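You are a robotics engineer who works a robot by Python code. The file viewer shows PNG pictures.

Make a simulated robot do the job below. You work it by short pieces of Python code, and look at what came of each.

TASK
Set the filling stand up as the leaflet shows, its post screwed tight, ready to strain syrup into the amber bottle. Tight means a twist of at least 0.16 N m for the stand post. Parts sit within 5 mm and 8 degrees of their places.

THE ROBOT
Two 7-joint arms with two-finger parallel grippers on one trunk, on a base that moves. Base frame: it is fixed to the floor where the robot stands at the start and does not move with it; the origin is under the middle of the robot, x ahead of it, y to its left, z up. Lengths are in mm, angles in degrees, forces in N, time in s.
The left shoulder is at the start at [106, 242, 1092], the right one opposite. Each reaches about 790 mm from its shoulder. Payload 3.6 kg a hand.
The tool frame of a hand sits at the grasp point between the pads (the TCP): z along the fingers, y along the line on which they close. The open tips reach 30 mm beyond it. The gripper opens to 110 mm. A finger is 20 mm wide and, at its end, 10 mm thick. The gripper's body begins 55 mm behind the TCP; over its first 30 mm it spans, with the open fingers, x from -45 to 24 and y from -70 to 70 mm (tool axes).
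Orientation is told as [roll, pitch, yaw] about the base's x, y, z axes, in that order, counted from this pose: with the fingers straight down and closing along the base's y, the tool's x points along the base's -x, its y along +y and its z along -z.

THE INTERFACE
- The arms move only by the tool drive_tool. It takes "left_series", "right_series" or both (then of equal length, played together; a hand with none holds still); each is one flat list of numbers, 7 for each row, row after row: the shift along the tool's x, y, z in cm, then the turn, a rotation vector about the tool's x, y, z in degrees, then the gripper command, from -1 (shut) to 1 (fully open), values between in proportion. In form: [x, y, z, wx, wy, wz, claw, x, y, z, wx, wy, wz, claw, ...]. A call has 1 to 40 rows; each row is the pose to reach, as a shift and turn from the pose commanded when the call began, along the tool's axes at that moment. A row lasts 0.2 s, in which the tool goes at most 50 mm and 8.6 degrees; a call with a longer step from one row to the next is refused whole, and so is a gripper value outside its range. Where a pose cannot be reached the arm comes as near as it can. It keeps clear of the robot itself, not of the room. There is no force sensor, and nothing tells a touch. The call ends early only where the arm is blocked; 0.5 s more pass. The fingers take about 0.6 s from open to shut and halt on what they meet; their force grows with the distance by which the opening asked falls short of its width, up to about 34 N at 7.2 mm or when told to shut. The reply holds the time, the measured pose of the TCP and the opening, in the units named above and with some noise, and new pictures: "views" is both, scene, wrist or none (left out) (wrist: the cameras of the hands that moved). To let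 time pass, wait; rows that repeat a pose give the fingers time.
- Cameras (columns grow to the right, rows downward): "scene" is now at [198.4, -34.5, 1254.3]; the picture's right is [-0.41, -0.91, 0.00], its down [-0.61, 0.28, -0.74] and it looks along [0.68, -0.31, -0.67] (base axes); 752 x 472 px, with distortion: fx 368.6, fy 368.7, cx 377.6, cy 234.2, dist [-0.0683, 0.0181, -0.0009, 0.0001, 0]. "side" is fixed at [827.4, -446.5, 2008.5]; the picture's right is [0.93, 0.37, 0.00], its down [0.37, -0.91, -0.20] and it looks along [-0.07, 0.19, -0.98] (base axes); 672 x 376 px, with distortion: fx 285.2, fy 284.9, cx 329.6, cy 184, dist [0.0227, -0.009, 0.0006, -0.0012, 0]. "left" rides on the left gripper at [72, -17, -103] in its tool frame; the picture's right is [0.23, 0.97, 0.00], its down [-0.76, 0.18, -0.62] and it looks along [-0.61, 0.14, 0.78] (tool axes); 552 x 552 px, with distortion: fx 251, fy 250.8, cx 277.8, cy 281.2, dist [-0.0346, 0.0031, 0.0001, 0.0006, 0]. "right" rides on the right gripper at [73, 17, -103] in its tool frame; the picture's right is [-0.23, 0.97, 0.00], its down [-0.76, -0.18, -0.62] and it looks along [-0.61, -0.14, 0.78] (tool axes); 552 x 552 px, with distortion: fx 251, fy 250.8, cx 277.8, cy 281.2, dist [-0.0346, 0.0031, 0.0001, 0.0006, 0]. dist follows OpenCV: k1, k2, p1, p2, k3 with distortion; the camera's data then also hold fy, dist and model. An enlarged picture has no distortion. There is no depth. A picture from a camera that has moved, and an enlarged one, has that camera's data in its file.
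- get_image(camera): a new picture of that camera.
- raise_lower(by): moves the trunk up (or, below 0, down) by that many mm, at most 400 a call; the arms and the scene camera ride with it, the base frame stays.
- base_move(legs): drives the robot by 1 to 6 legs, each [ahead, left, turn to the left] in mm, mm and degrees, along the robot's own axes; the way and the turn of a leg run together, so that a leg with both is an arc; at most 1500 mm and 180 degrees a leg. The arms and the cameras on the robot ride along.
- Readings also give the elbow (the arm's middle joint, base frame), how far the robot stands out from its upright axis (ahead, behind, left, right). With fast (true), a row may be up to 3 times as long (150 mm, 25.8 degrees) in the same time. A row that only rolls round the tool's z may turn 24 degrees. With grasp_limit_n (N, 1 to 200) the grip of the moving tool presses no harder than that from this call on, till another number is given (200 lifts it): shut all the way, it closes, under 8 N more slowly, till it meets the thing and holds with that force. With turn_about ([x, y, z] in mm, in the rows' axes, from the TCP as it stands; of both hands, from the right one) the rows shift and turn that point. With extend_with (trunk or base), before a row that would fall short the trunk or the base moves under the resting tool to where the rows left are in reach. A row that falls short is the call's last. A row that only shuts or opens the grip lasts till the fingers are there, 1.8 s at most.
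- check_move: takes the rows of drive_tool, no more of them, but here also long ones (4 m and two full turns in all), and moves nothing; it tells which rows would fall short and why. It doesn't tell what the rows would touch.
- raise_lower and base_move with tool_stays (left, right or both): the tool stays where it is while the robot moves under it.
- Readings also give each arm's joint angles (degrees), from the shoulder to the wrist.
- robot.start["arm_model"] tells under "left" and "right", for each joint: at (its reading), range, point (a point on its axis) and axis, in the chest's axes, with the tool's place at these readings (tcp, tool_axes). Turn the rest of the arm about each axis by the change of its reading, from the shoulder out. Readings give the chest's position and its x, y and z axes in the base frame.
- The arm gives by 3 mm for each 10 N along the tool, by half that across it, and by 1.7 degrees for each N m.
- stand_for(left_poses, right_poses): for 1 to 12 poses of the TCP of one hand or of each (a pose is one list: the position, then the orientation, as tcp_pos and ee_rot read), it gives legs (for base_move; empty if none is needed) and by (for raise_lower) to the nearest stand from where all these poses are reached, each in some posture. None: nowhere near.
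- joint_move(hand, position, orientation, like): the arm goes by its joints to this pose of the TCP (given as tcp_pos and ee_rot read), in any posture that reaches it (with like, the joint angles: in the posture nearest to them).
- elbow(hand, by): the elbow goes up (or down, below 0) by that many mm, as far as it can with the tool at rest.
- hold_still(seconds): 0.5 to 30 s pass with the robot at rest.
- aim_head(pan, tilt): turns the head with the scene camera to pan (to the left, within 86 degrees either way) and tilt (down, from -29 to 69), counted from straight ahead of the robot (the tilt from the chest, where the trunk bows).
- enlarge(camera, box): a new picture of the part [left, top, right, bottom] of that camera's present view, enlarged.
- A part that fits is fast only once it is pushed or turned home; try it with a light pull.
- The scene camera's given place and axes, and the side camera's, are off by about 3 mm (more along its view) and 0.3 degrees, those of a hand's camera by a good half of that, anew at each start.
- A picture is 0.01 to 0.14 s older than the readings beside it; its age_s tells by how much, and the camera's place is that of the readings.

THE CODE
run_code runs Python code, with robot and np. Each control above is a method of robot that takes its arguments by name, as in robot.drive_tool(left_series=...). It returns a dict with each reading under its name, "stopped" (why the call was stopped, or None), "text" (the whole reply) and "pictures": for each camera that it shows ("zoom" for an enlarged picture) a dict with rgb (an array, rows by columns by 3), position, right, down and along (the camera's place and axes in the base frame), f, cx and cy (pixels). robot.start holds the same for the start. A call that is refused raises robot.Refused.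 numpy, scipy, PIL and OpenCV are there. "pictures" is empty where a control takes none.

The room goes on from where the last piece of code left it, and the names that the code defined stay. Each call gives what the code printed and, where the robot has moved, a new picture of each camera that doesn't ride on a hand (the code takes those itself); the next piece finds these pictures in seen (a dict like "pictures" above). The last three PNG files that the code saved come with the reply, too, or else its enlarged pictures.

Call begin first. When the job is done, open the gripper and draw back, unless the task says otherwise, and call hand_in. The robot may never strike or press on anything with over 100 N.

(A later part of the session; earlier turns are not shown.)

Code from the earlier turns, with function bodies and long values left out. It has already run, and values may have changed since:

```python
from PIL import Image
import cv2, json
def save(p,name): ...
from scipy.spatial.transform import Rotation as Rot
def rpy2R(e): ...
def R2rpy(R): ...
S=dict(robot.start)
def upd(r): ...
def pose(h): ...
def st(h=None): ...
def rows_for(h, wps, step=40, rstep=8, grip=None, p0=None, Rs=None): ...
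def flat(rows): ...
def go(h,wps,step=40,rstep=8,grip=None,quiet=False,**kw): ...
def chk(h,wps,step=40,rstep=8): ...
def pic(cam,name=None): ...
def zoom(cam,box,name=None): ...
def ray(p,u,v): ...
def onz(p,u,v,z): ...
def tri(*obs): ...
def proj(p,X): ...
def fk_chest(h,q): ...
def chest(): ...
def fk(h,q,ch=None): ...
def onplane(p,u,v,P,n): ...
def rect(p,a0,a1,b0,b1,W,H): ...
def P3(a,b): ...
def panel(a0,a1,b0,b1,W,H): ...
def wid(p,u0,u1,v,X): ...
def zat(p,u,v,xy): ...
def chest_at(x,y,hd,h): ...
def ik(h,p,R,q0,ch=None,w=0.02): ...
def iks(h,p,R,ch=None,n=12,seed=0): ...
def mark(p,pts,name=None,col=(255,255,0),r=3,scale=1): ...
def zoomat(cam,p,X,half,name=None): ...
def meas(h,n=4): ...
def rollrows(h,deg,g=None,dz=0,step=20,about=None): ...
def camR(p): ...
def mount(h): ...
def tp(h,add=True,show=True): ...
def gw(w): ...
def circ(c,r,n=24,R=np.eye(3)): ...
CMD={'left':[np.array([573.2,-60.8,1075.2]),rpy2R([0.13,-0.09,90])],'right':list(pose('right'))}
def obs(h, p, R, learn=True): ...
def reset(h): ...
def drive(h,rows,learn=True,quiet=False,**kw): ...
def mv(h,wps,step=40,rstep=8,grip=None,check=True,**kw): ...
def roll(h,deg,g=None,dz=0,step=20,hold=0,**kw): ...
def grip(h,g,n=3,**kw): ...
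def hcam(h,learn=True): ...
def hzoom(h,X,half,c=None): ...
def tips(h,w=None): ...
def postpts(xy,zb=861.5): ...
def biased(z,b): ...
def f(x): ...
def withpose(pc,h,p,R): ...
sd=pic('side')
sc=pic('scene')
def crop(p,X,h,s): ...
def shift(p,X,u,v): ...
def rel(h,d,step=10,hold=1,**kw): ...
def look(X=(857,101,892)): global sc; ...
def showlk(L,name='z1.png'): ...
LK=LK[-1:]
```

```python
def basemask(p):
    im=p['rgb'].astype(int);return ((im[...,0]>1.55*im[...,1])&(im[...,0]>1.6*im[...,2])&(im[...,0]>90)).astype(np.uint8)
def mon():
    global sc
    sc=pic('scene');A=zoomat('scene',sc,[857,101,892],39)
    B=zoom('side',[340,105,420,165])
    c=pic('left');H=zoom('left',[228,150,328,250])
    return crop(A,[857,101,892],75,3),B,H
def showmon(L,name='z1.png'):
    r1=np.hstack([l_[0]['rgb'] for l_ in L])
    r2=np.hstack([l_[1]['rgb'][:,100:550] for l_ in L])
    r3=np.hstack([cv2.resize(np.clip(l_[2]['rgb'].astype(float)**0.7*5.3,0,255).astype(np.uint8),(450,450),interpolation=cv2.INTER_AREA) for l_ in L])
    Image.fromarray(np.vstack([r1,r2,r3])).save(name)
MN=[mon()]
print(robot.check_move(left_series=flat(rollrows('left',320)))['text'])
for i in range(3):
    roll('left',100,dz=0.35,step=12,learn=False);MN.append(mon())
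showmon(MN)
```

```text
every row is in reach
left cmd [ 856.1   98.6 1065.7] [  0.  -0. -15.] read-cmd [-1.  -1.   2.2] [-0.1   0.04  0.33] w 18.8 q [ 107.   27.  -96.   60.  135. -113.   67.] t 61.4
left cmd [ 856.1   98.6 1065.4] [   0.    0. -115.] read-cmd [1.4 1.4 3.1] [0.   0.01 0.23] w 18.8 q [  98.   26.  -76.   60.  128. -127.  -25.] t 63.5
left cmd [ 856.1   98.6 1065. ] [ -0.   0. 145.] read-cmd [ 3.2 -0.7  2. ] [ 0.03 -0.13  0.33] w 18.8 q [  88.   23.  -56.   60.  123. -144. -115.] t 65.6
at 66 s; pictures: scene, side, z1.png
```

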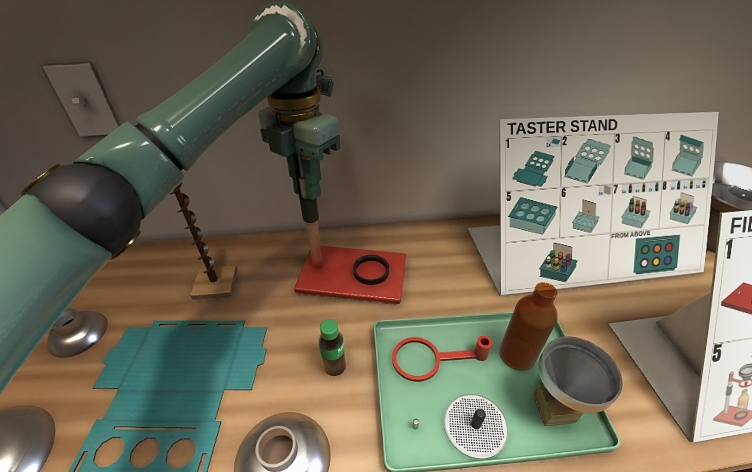

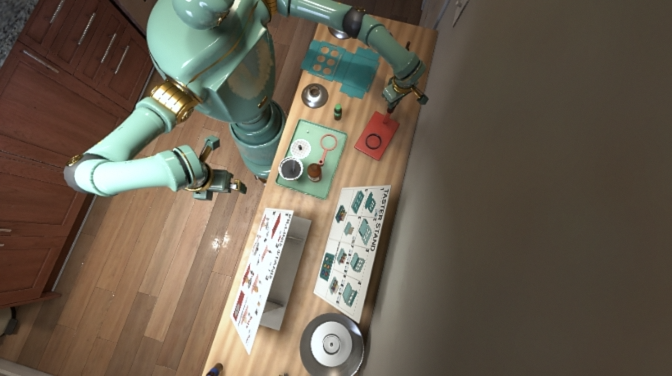

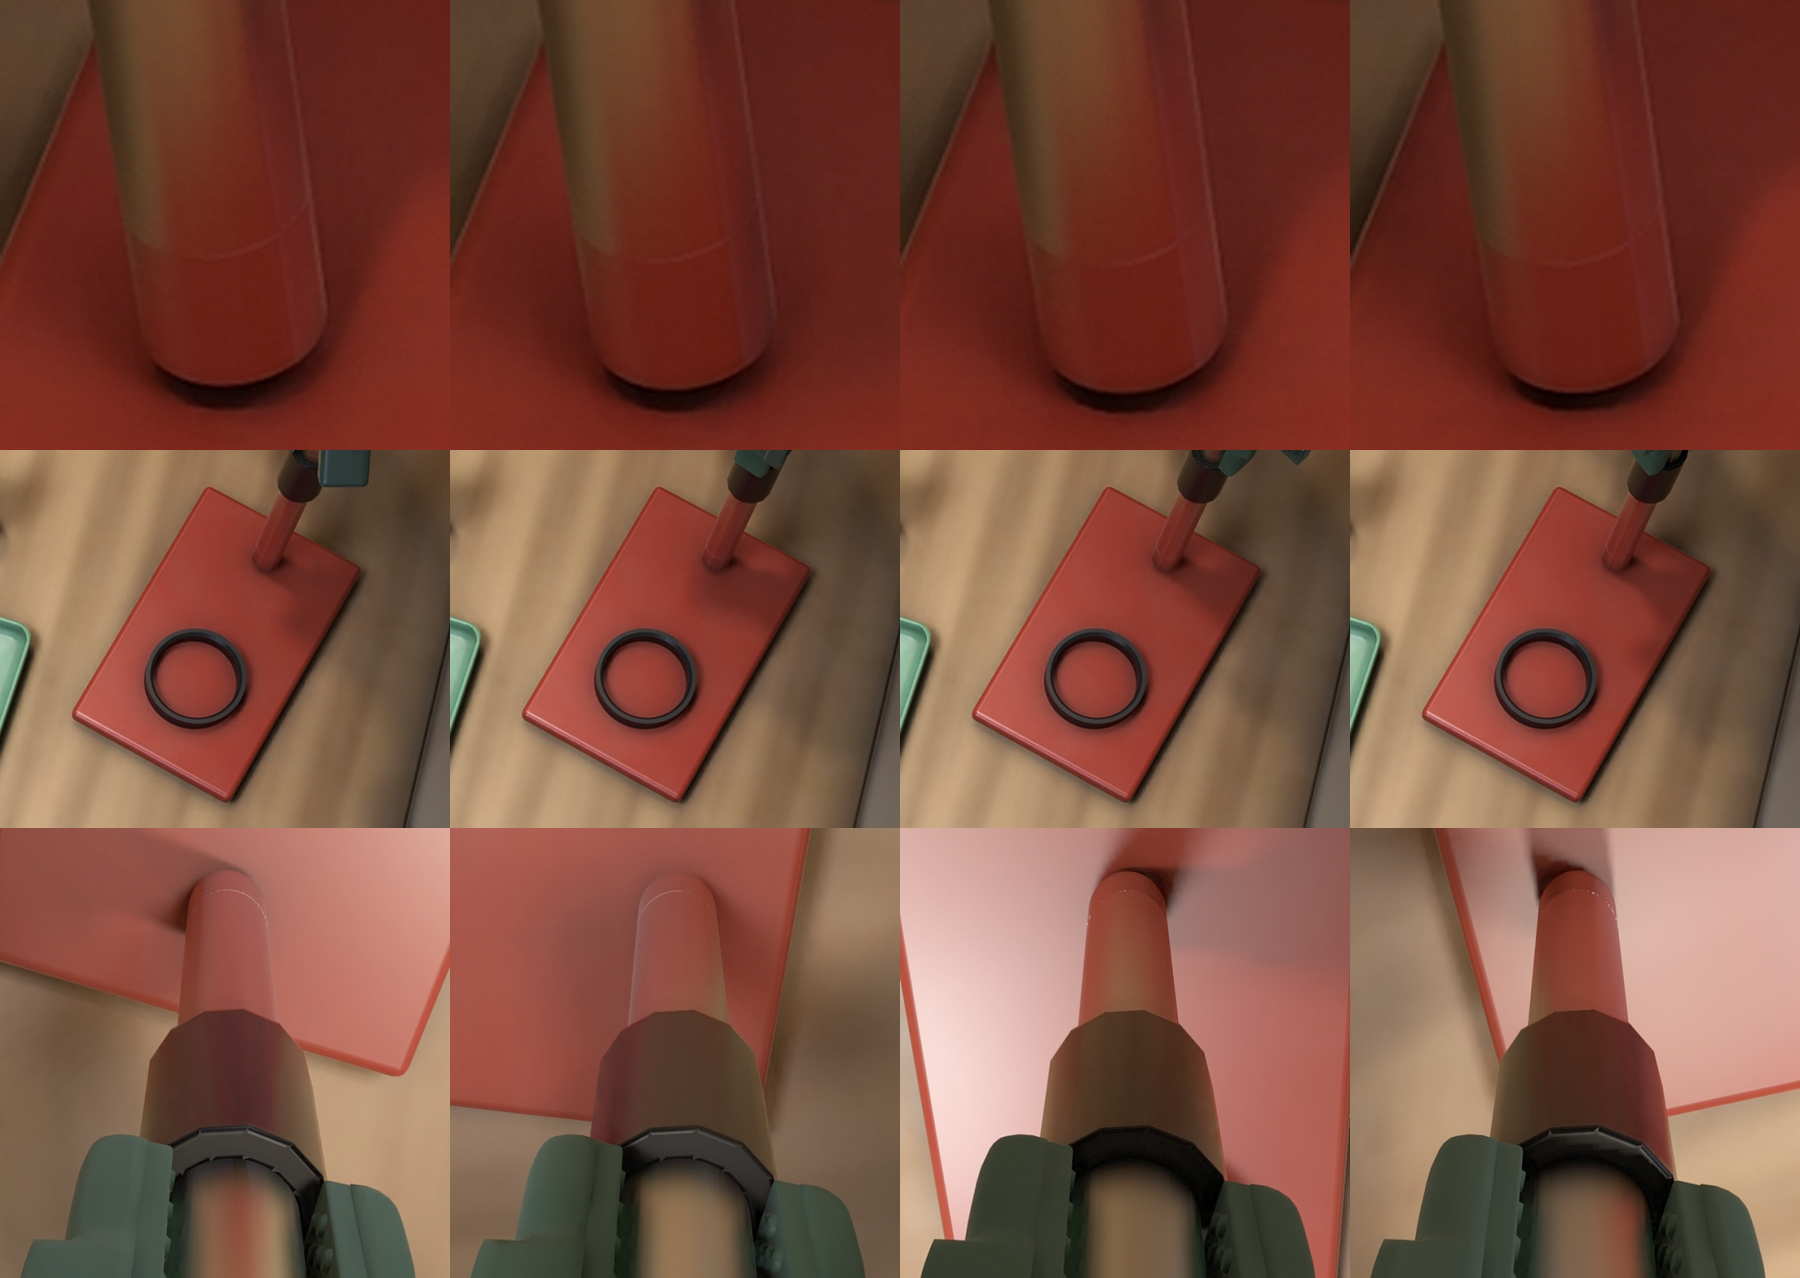

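```python
print('elbow',S['left_elbow'],'auger top',tri((seen['scene'],163,154),(seen['side'],408,43)))
rel('left',[0,0,2.3],learn=False)
MN=[mon()]
grip('left',gw(26),n=3,learn=False)
MN.append(mon())
grip('left',gw(40),n=2)
MN.append(mon())
showmon(MN)
```

```text
elbow [637.5, 261.3, 1169.1] auger top (array([ 825.6,  290.8, 1126. ]), array([0.1, 0.1]))
left cmd [ 856.1   98.6 1067.3] [ -0.   0. 145.] read-cmd [ 3.2 -0.7 -0.3] [ 0.08 -0.04  0.33] w 18.8 q [  88.   23.  -56.   60.  123. -144. -115.] t 66.2
left cmd [ 856.1   98.6 1067.3] [ -0.   0. 145.] read-cmd [-0.2 -0.4  0.6] [ 0.08 -0.04  0.33] w 26.5 q [  88.   23.  -56.   60.  123. -144. -115.] t 67.2
left cmd [ 856.1   98.5 1067.4] [ -0.   0. 145.] read-cmd [-0.5 -0.7  1. ] [ 0.22 -0.02  0.13] w 40.2 q [  88.   23.  -56.   60.  123. -144. -115.] t 68.0
at 68 s; pictures: scene, side, z1.png
```

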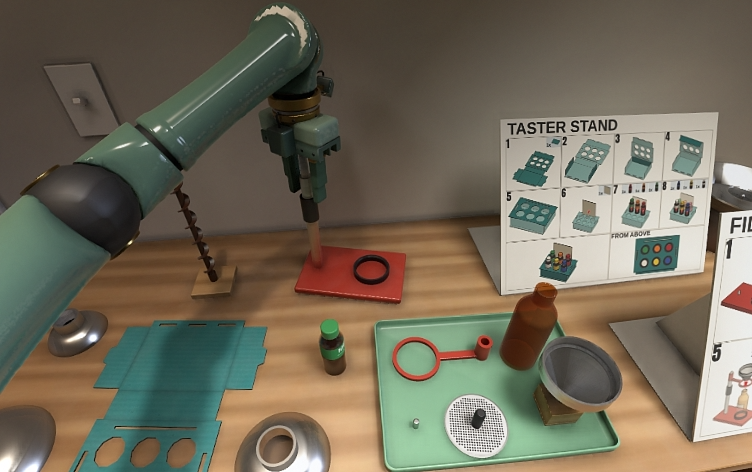

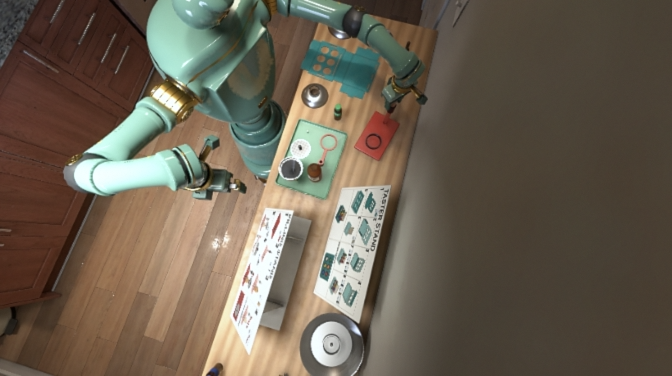

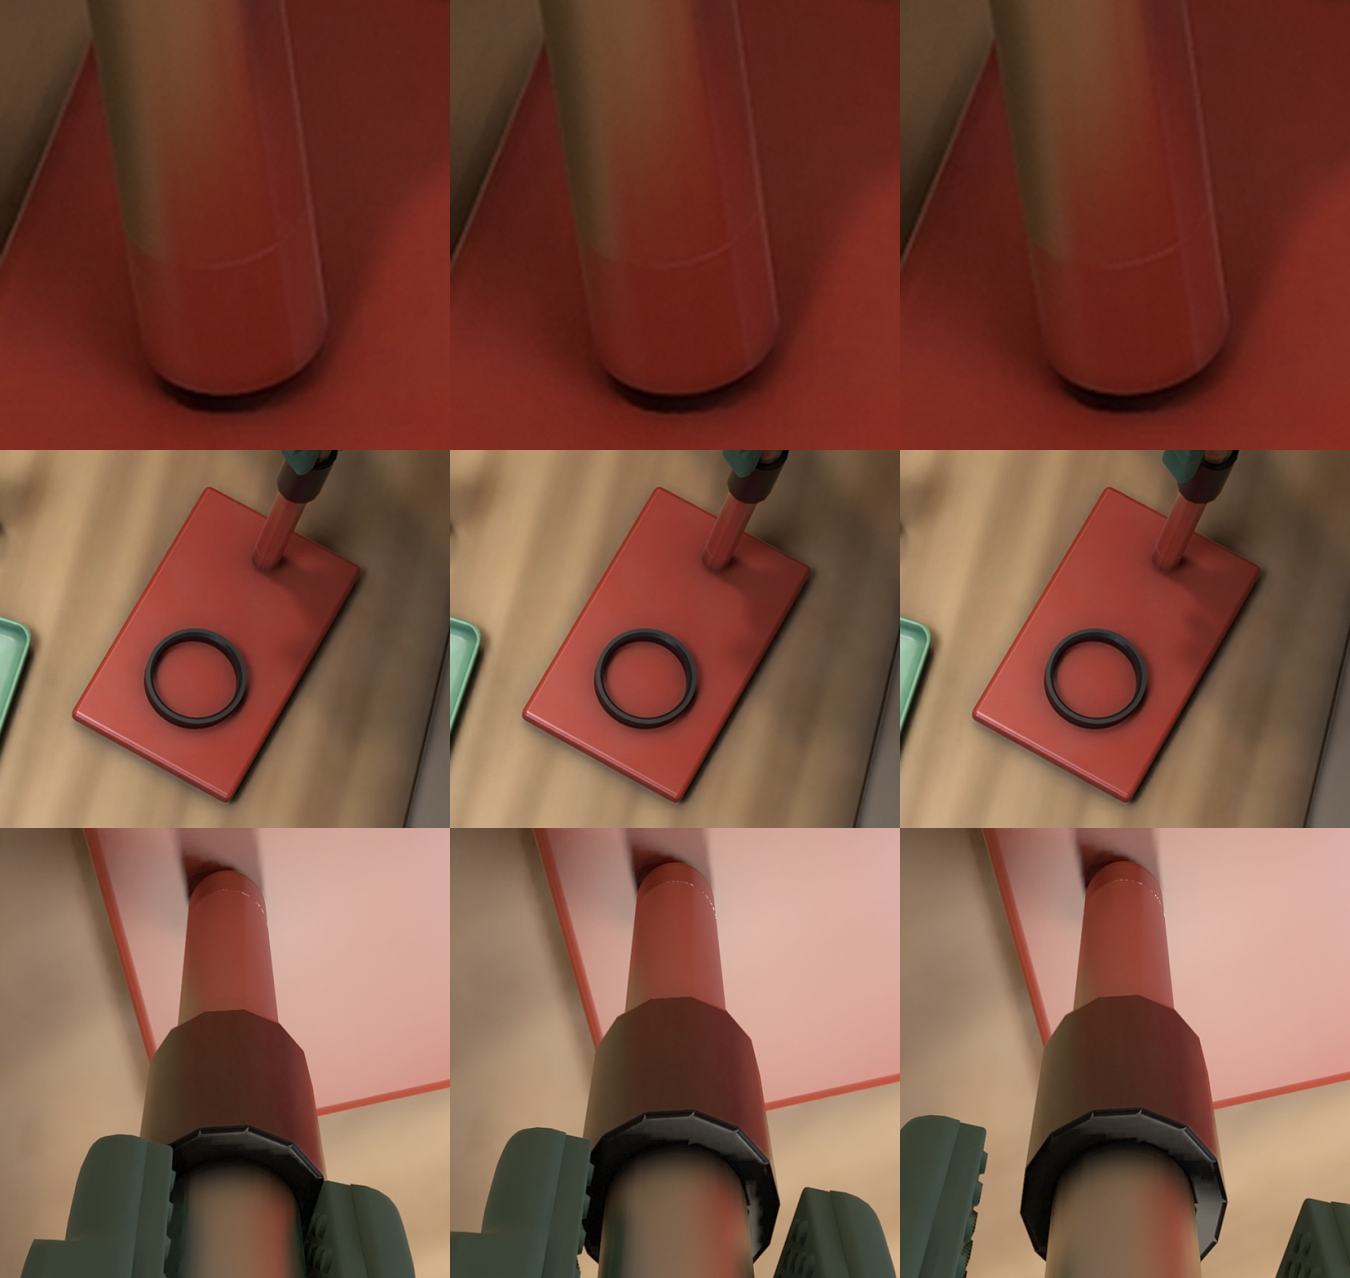

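```python
rel('left',[1.2,-0.6,0.3])
def hview():
    c=hcam('left');z=withpose(zoom('left',[208,150,348,290]),'left',*CMD['left']);return z
def g2(im): return np.clip(im.astype(float)**0.7*5.3,0,255).astype(np.uint8)
def axpts():
    p,R=CMD['left'];return np.vstack([circ(p+R@[0,0,-2.3],9.5,12,R),circ(p+R@[0,0,189],9.5,12,R)])
ims=[]
for i in range(4):
    if i: roll('left',-100,hold=1)
    z=hview();z['rgb']=g2(z['rgb']);ims.append(mark(z,axpts(),r=2))
Image.fromarray(np.vstack([np.hstack(ims[:2]),np.hstack(ims[2:])])).save('z1.png')
```

```text
left cmd [ 857.2   97.9 1067.7] [ -0.   0. 145.] read-cmd [-1.3  0.5  0.9] [ 0.07 -0.04  0.22] w 40.2 q [  88.   23.  -56.   60.  123. -144. -115.] t 68.5
left cmd [ 857.1   97.8 1067.8] [   0.    0. -115.] read-cmd [-0.4 -1.4  0.8] [ 0.03 -0.12  0.39] w 40.2 q [  98.   26.  -77.   60.  128. -126.  -25.] t 70.0
left cmd [ 857.1   97.7 1068. ] [  0.   -0.  -14.9] read-cmd [-1.4 -0.3  0.6] [-0.14 -0.05  0.23] w 40.2 q [ 107.   27.  -96.   60.  135. -113.   67.] t 71.4
left cmd [ 857.    97.6 1068.1] [-0.  -0.  85.1] read-cmd [-1.2  0.2  0.3] [0.19 0.11 0.39] w 40.2 q [ 119.   24. -120.   60.  148.  -99.  158.] t 72.9
at 73 s; pictures: scene, side, z1.png
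```

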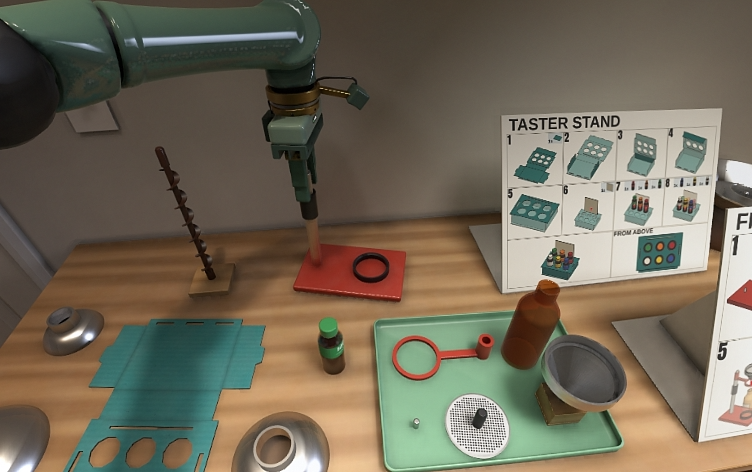

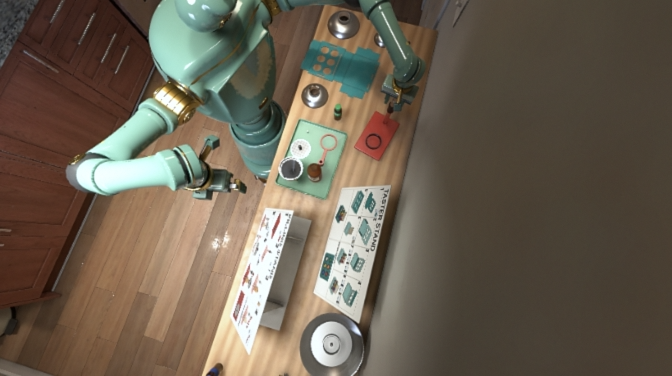

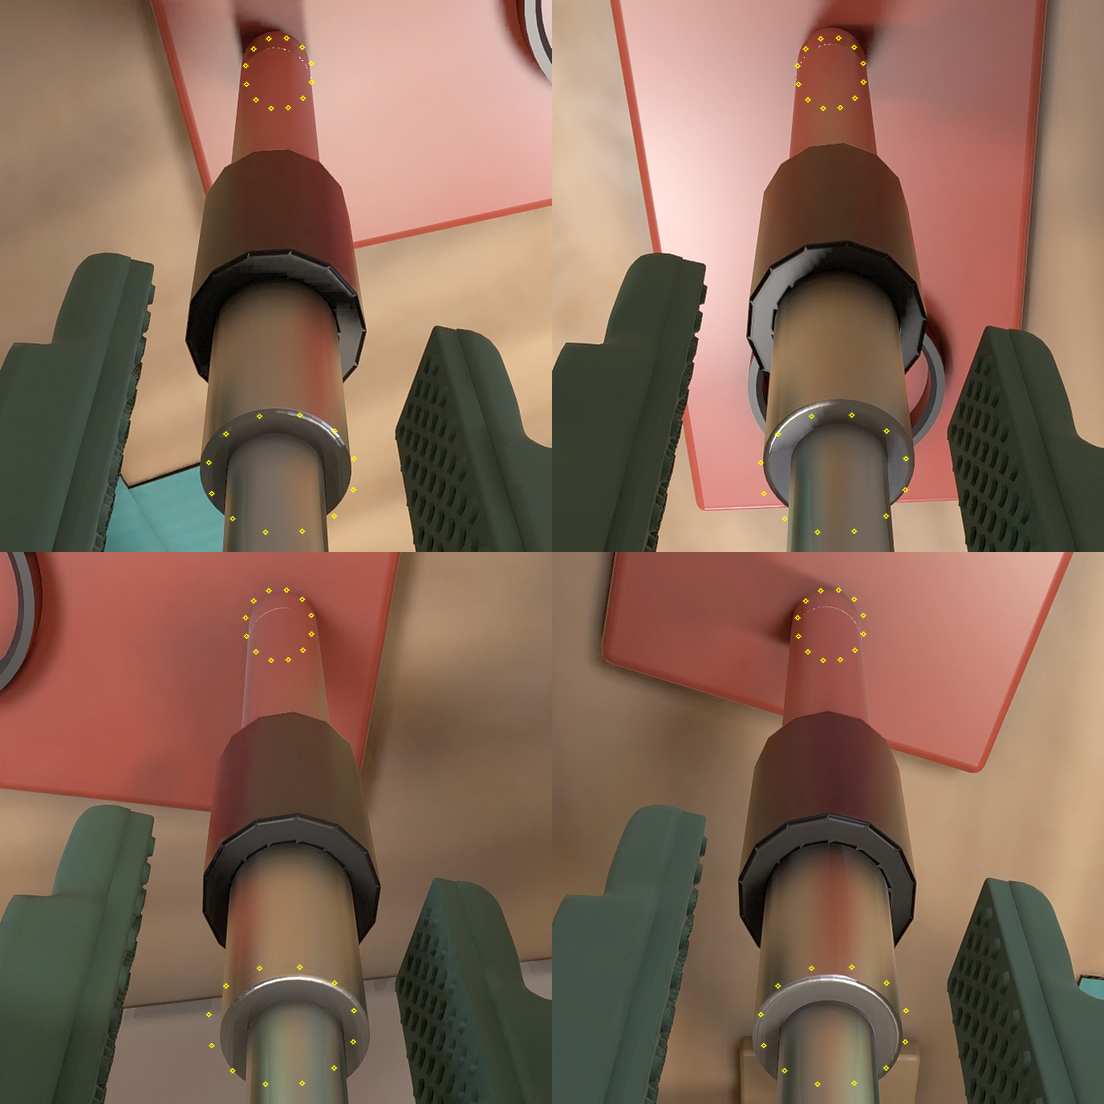

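```python
rel('left',[0.7,0.8,0],learn=False)
def stroke(steps,press=1.8):
    grip('left',-1,n=3,learn=False)
    rel('left',[0,0,-press],learn=False)
    M=[mon()]
    for d in steps:
        roll('left',d,dz=1.3*d/360,step=12,learn=False);M.append(mon())
    return M
MN=stroke([100,100,100]);showmon(MN);print(S['trunk travel left (down, up)'],S['chest position'])
```

```text
left cmd [ 857.7   98.4 1068.1] [-0.  -0.  85.2] read-cmd [-0.9  0.1  0.5] [ 0.07  0.1  -0.05] w 40.2 q [ 119.   24. -120.   60.  148.  -99.  157.] t 73.5
left cmd [ 857.7   98.4 1068.1] [-0.  -0.  85.2] read-cmd [-1.  -0.2  0.1] [ 0.07  0.1  -0.05] w 18.6 q [ 119.   24. -120.   60.  148.  -99.  157.] t 74.5
left cmd [ 857.7   98.4 1066.3] [-0.  -0.  85.2] read-cmd [-0.8 -0.2  1.9] [0.07 0.2  0.05] w 18.6 q [ 119.   24. -120.   60.  148. -100.  157.] t 75.0
left cmd [ 857.7   98.4 1065.9] [  0.   -0.  -14.8] read-cmd [-0.3  0.6  1.1] [ 0.05 -0.01  0.15] w 18.6 q [ 109.   27.  -98.   60.  136. -113.   67.] t 77.2
left cmd [ 857.7   98.4 1065.6] [  -0.     0.  -114.8] read-cmd [0.  0.8 1. ] [-0.04  0.01 -0.05] w 18.6 q [  98.   26.  -76.   60.  129. -128.  -24.] t 79.3
left cmd [ 857.7   98.4 1065.2] [ -0.   -0.  145.2] read-cmd [-0.3 -0.5  0.7] [-0.04  0.01 -0.15] w 18.6 q [  89.   23.  -55.   60.  124. -146. -114.] t 81.4
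[-306.0, 457.0] [259.2, -3.2, 1193.8]
at 81 s; pictures: scene, side, z1.png
```

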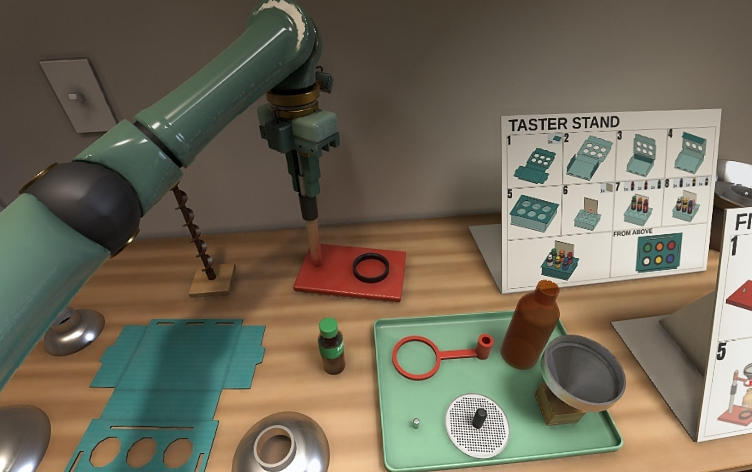

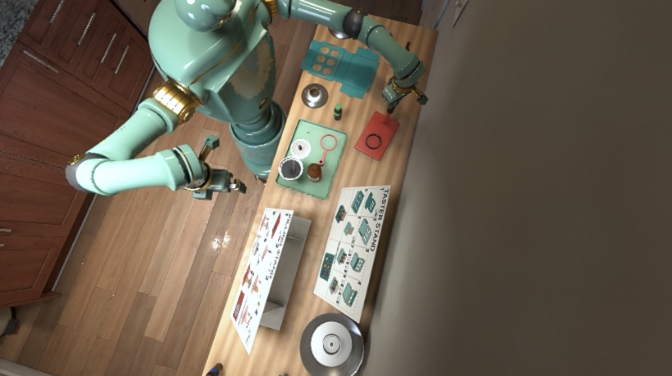

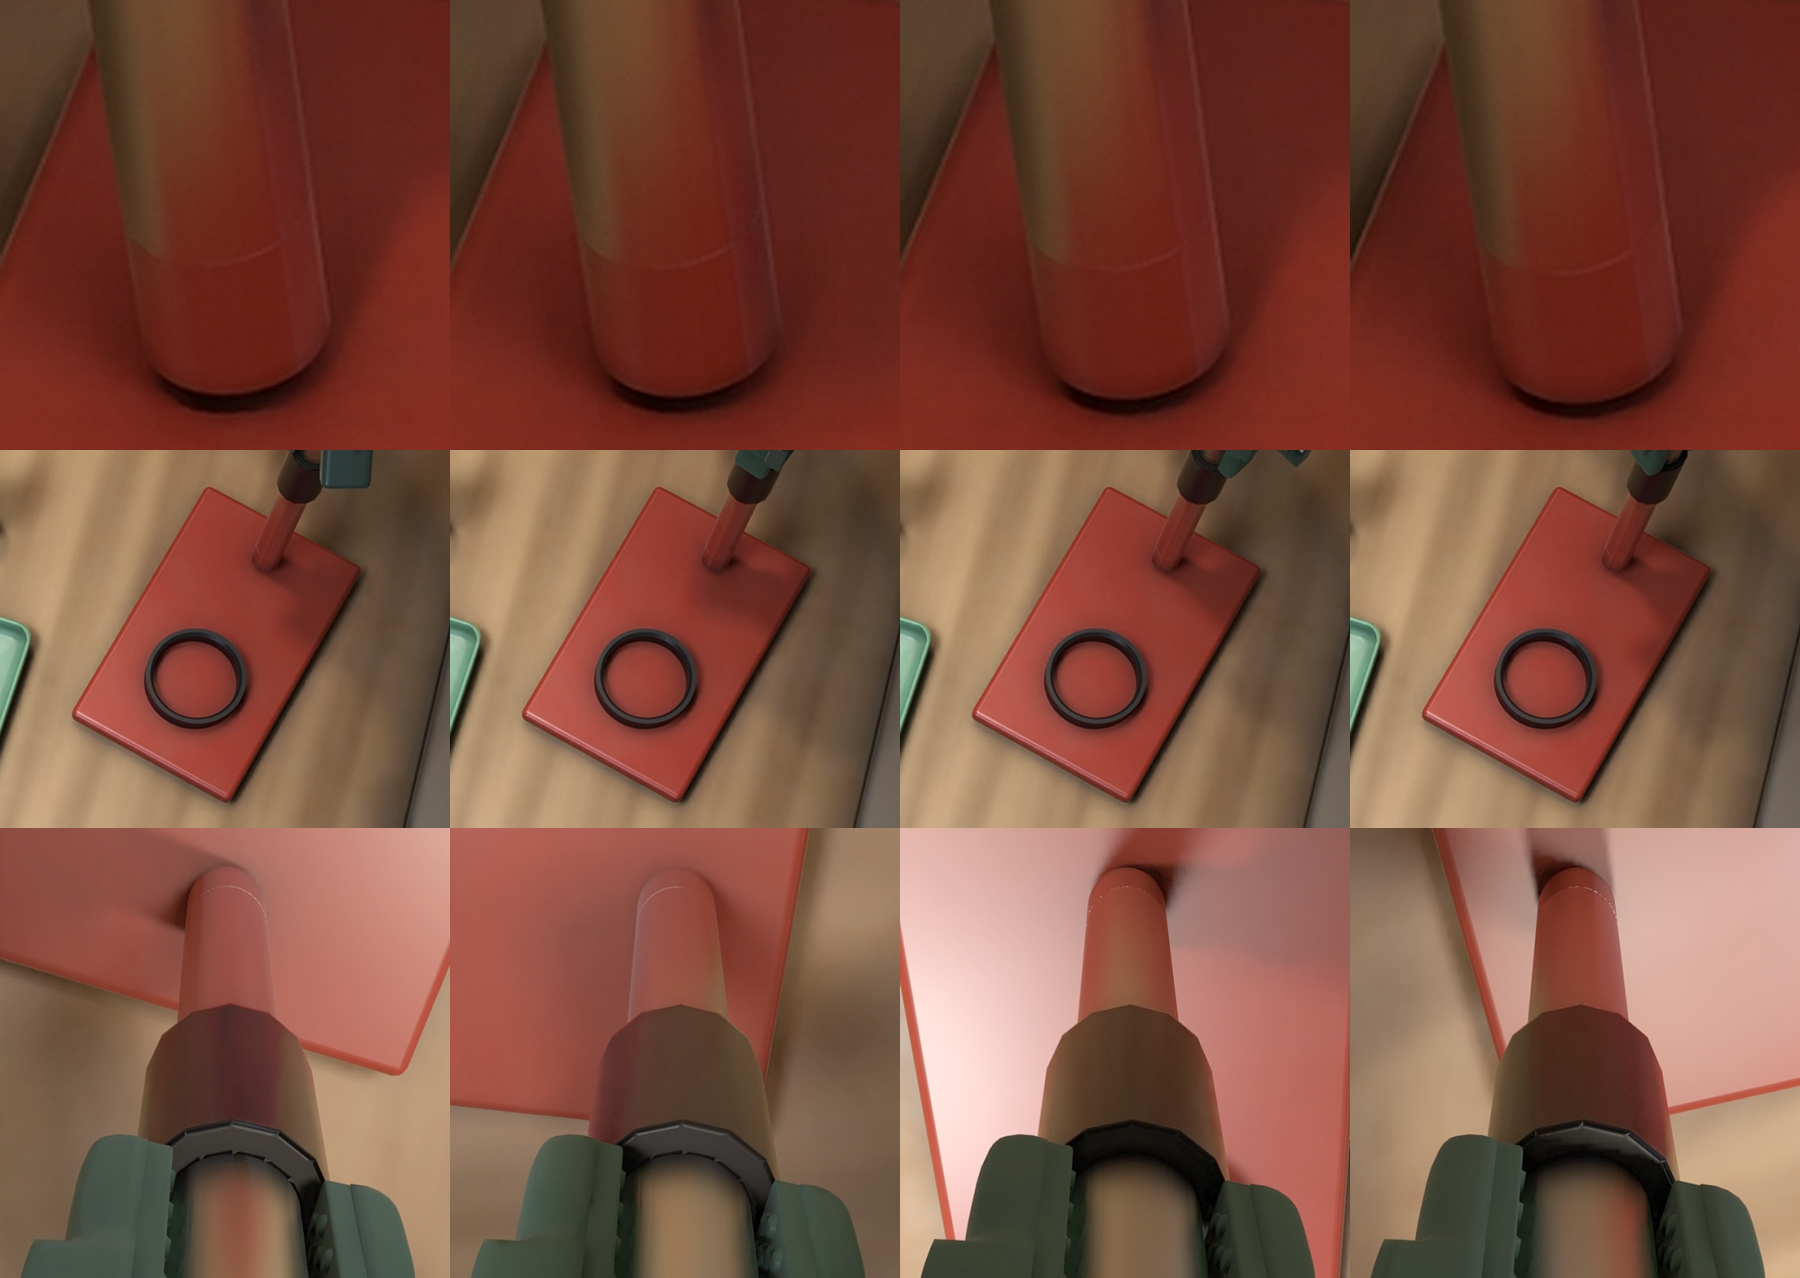

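```python
def ringc(B=None):
    B=B or zoom('side',[340,105,420,165]);g=B['rgb'].astype(float)
    m=(g[...,0]<95)&(g[...,0]<1.6*g[...,1]+10);m[:150]=0;m[320:]=0;m[:,:190]=0;m[:,375:]=0
    n,lab,stt,cen=cv2.connectedComponentsWithStats(m.astype(np.uint8));k=1+np.argmax(stt[1:,4])
    ys,xs=np.nonzero(lab==k);e=cv2.fitEllipse(cv2.convexHull(np.c_[xs,ys].astype(np.int32)));return np.array(e[0]),e[1]
def sleeve_edge(H=None):
    H=H or zoom('left',[228,150,328,250]);g=cv2.GaussianBlur(H['rgb'].astype(np.float32),(0,0),1.0);return g,H
print([ringc(m[1]) for m in MN])
RC0=ringc()[0]
def verts(H):
    # dark rim of the sleeve's top edge: strip round it, for slip checks
    g=cv2.cvtColor(H['rgb'],cv2.COLOR_RGB2GRAY).astype(np.float32)
    return g
def rewind(deg=300,up=1.6):
    rel('left',[0,0,up],learn=False,quiet=True);grip('left',gw(40),n=3,learn=False,quiet=True);roll('left',-deg,hold=1,learn=False)
def fine(total,d=20):
    M=[mon()];done=0
    while done<total:
        r=roll('left',d,dz=1.35*d/360,step=10,learn=False,quiet=True);done+=d;M.append(mon())
        c=ringc(M[-1][1])[0]-RC0;p,R=pose('left')
        print(done,'ring shift px',c.round(1),'yaw lag',Rot.from_matrix(R@CMD['left'][1].T).as_rotvec(degrees=True)[2].round(2),'dz',(p-CMD['left'][0])[2].round(1),'w',S['left_width'])
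        if np.linalg.norm(c)>2.5 or r['stopped']: break
    return M
def strips(M,name='z2.png'):
    ims=[g2(m[2]['rgb'][330:450,170:410]) for m in M]
    while len(ims)%4: ims.append(ims[0]*0)
    Image.fromarray(np.vstack([np.hstack(ims[i::len(ims)//4]) for i in range(len(ims)//4)])).save(name)
rewind()
grip('left',-1,n=3,learn=False);rel('left',[0,0,-1.8],learn=False)
MN=fine(300);showmon([MN[0],MN[len(MN)//2],MN[-1]]);strips(MN)
```

```text
[(array([295.70214844, 226.34286499]), (96.19644927978516, 101.3255615234375)), (array([295.61486816, 226.51922607]), (96.5193099975586, 101.25762939453125)), (array([295.63864136, 226.44889832]), (96.266357421875, 101.28986358642578)), (array([295.60412598, 226.48580933]), (96.35636138916016, 101.30232238769531))]
left cmd [ 857.7   98.4 1066.8] [-0.  -0.  85.2] read-cmd [-0.7  0.6  0.8] [-0.02  0.21  0.05] w 40.4 q [ 121.   24. -121.   61.  149.  -99.  157.] t 86.3
left cmd [ 857.7   98.4 1066.8] [-0.  -0.  85.2] read-cmd [-0.7 -0.6 -0.4] [-0.15 -0.08 -0.05] w 18.3 q [ 121.   24. -121.   61.  148.  -99.  157.] t 87.3
left cmd [ 857.7   98.4 1065. ] [-0.  -0.  85.2] read-cmd [-0.9 -0.7  1.4] [-0.05 -0.09 -0.05] w 18.3 q [ 121.   24. -121.   61.  148.  -99.  157.] t 87.8
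20 ring shift px [-0.  -0.1] yaw lag -0.15 dz 1.5 w 18.3
40 ring shift px [-0.  0.] yaw lag 0.05 dz 1.4 w 18.3
60 ring shift px [ 0.  -0.1] yaw lag -0.05 dz 2.7 w 18.3
80 ring shift px [ 0.  -0.1] yaw lag 0.15 dz 2.8 w 18.3
100 ring shift px [-0.   0.1] yaw lag -0.05 dz 2.8 w 18.3
120 ring shift px [-0.   0.1] yaw lag 0.05 dz 2.7 w 18.3
140 ring shift px [ 0. -0.] yaw lag -0.05 dz 2.4 w 18.3
160 ring shift px [-0.1  0.1] yaw lag -0.25 dz 2.4 w 18.3
180 ring shift px [-0.   0.1] yaw lag 0.15 dz 2.4 w 18.3
200 ring shift px [-0.  0.] yaw lag -0.15 dz 2.3 w 18.3
220 ring shift px [-0. -0.] yaw lag 0.05 dz 1.6 w 18.3
240 ring shift px [-0.1  0.1] yaw lag 0.15 dz 1.6 w 18.3
260 ring shift px [-0.1  0. ] yaw lag 0.05 dz 1.6 w 18.3
280 ring shift px [-0. -0.] yaw lag -0.15 dz 1.6 w 18.3
300 ring shift px [-0.1  0.1] yaw lag -0.25 dz 1.1 w 18.3
at 99 s; pictures: scene, side, z1.png, z2.png
```

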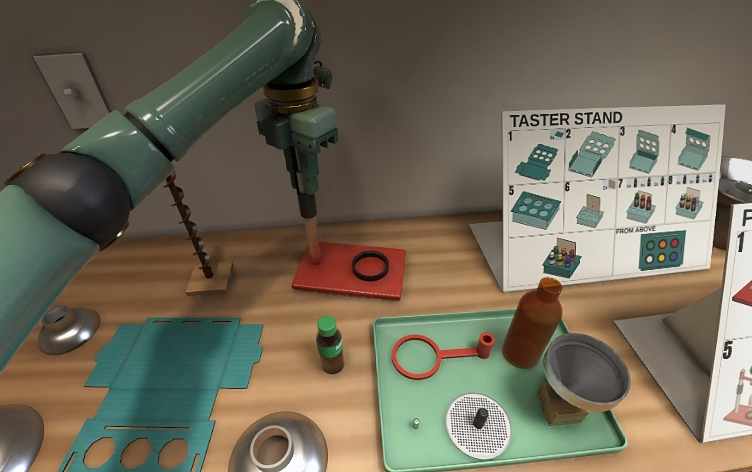

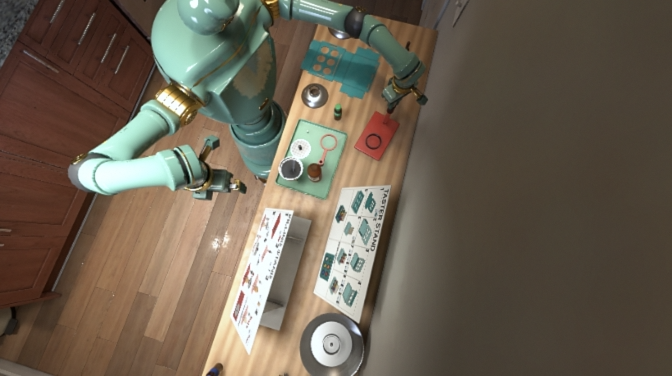

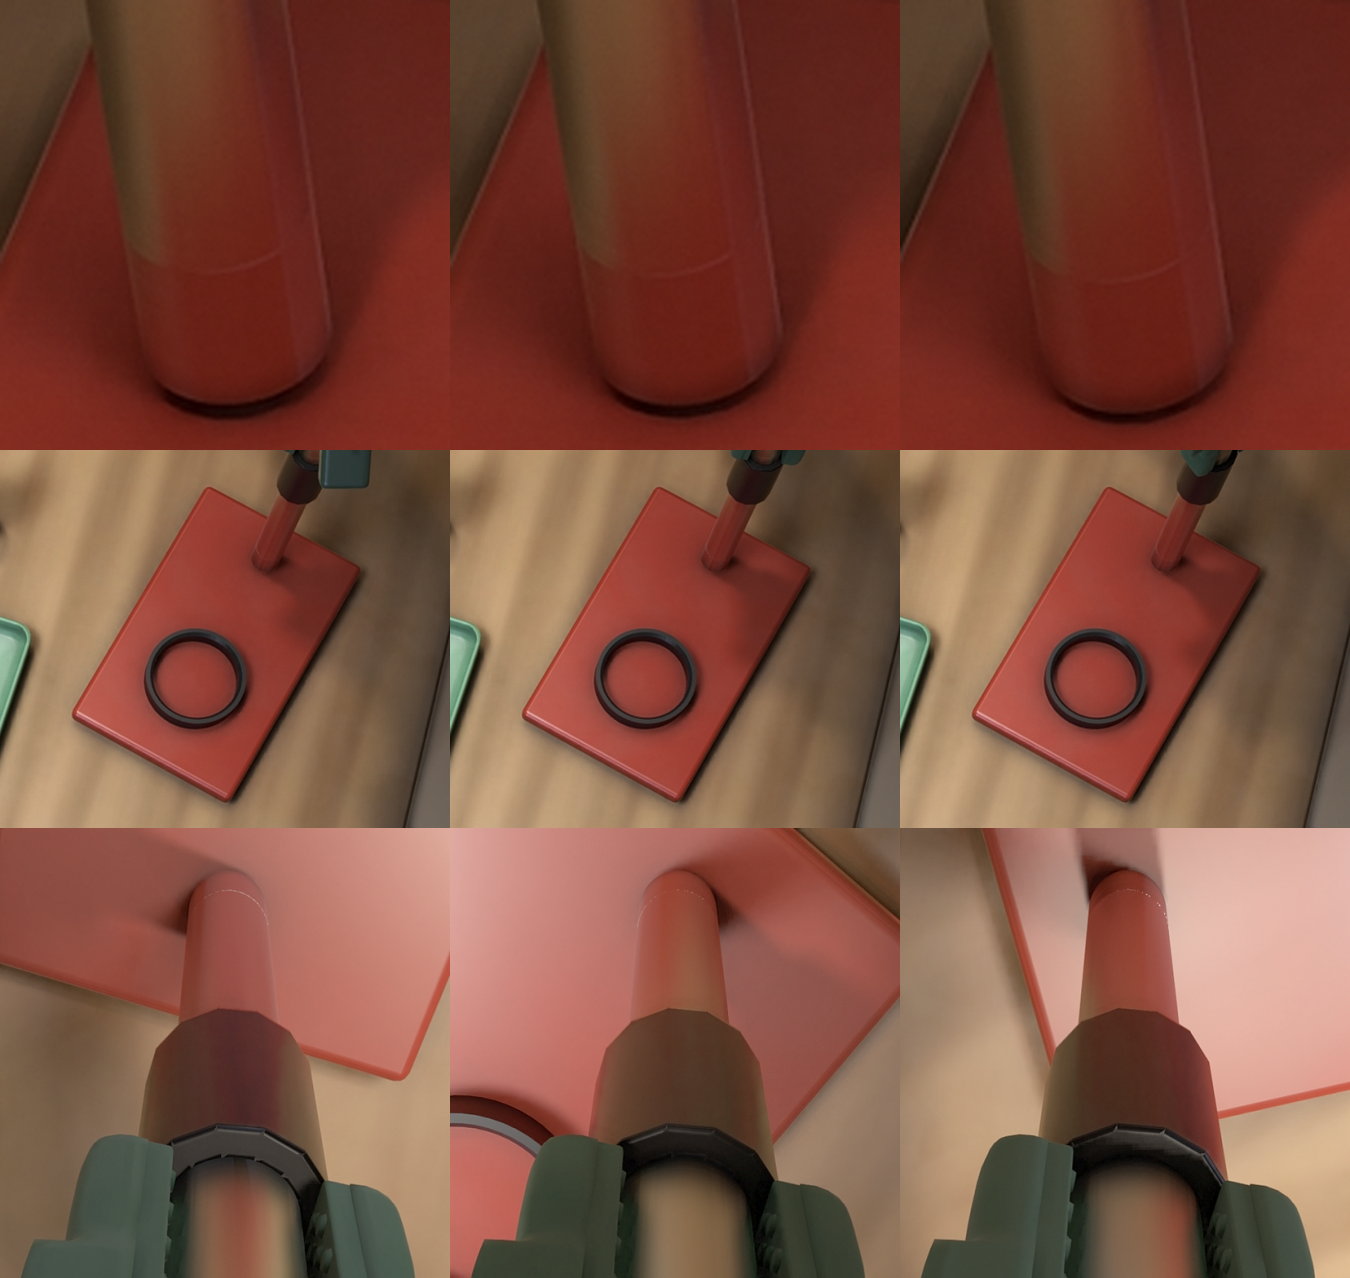

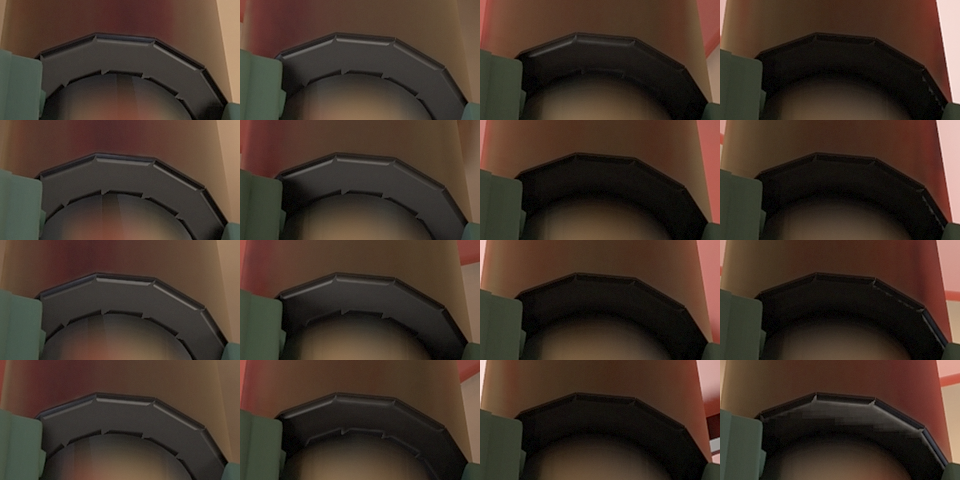

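```python
def rimcurve(H):
    g=cv2.GaussianBlur(H['rgb'][...,0].astype(np.float32),(0,0),1.0)
    xs=np.arange(232,366);y0=362+((xs-283)**2)/260.;ys=[]
    gy=-np.gradient(np.log(g+5),axis=0)
    for x,yc in zip(xs,y0):
        a=int(yc)-14;seg=gy[a:a+26,x];k=int(np.clip(np.argmax(seg),1,24))
        den=seg[k-1]-2*seg[k]+seg[k+1];ys.append(a+k+(0.5*(seg[k-1]-seg[k+1])/den if den<0 else 0))
    return xs,np.array(ys)
def phase(H):
    xs,ys=rimcurve(H);res=ys-np.polyval(np.polyfit(xs-283,ys,4),xs-283)
    ang=np.degrees(np.arcsin((xs-283)/127.))
    return np.degrees(np.angle(np.sum(-res*np.exp(1j*np.radians(ang*14)))))/14
print([round(phase(m[2]),1) for m in MN])
def fine(total,d=10,tol=2.5):
    M=[mon()];done=0;ph0=phase(M[0][2])
    while done<total:
        r=roll('left',d,dz=1.35*d/360,step=5,learn=False,quiet=True);done+=d;M.append(mon())
        c=ringc(M[-1][1])[0]-RC0;p,R=pose('left');sl=(phase(M[-1][2])-ph0+12.86)%25.71-12.86
        print(done,'ring',c.round(1),'lag',Rot.from_matrix(R@CMD['left'][1].T).as_rotvec(degrees=True)[2].round(2),'dz',(p-CMD['left'][0])[2].round(1),'slip',round(sl,1))
        if np.linalg.norm(c)>1.5 or r['stopped'] or abs(sl)>tol: break
    return M
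rewind()
grip('left',-1,n=3,learn=False);rel('left',[0,0,-2.5],learn=False)
MN=fine(300);showmon([MN[0],MN[-2],MN[-1]]);strips(MN[-8:])
```

```text
[np.float64(-5.4), np.float64(-12.2), np.float64(-6.1), np.float64(-8.0), np.float64(-8.1), np.float64(-7.0), np.float64(-4.2), np.float64(-4.0), np.float64(-8.0), np.float64(-6.8), np.float64(-7.1), np.float64(-7.4), np.float64(-7.6), np.float64(-7.5), np.float64(-7.6), np.float64(-7.1)]
left cmd [ 857.7   98.4 1065.5] [-0.  -0.  85.2] read-cmd [-2.1 -0.6  0.5] [-0.24  0.03  0.05] w 40.3 q [ 122.   24. -123.   62.  150.  -98.  156.] t 104.1
left cmd [ 857.7   98.4 1065.5] [-0.  -0.  85.2] read-cmd [ 0.3 -0.6  0.5] [-0.23  0.13 -0.05] w 18.6 q [ 122.   24. -123.   61.  150.  -98.  156.] t 105.1
left cmd [ 857.7   98.4 1063. ] [-0.  -0.  85.2] read-cmd [ 0.2 -0.7  3. ] [-0.23  0.13 -0.05] w 18.6 q [ 122.   24. -123.   61.  150.  -98.  156.] t 105.6
10 ring [-0.  -0.1] lag 0.05 dz 3.0 slip 3.5
at 106 s; pictures: scene, side, z1.png, z2.png
```

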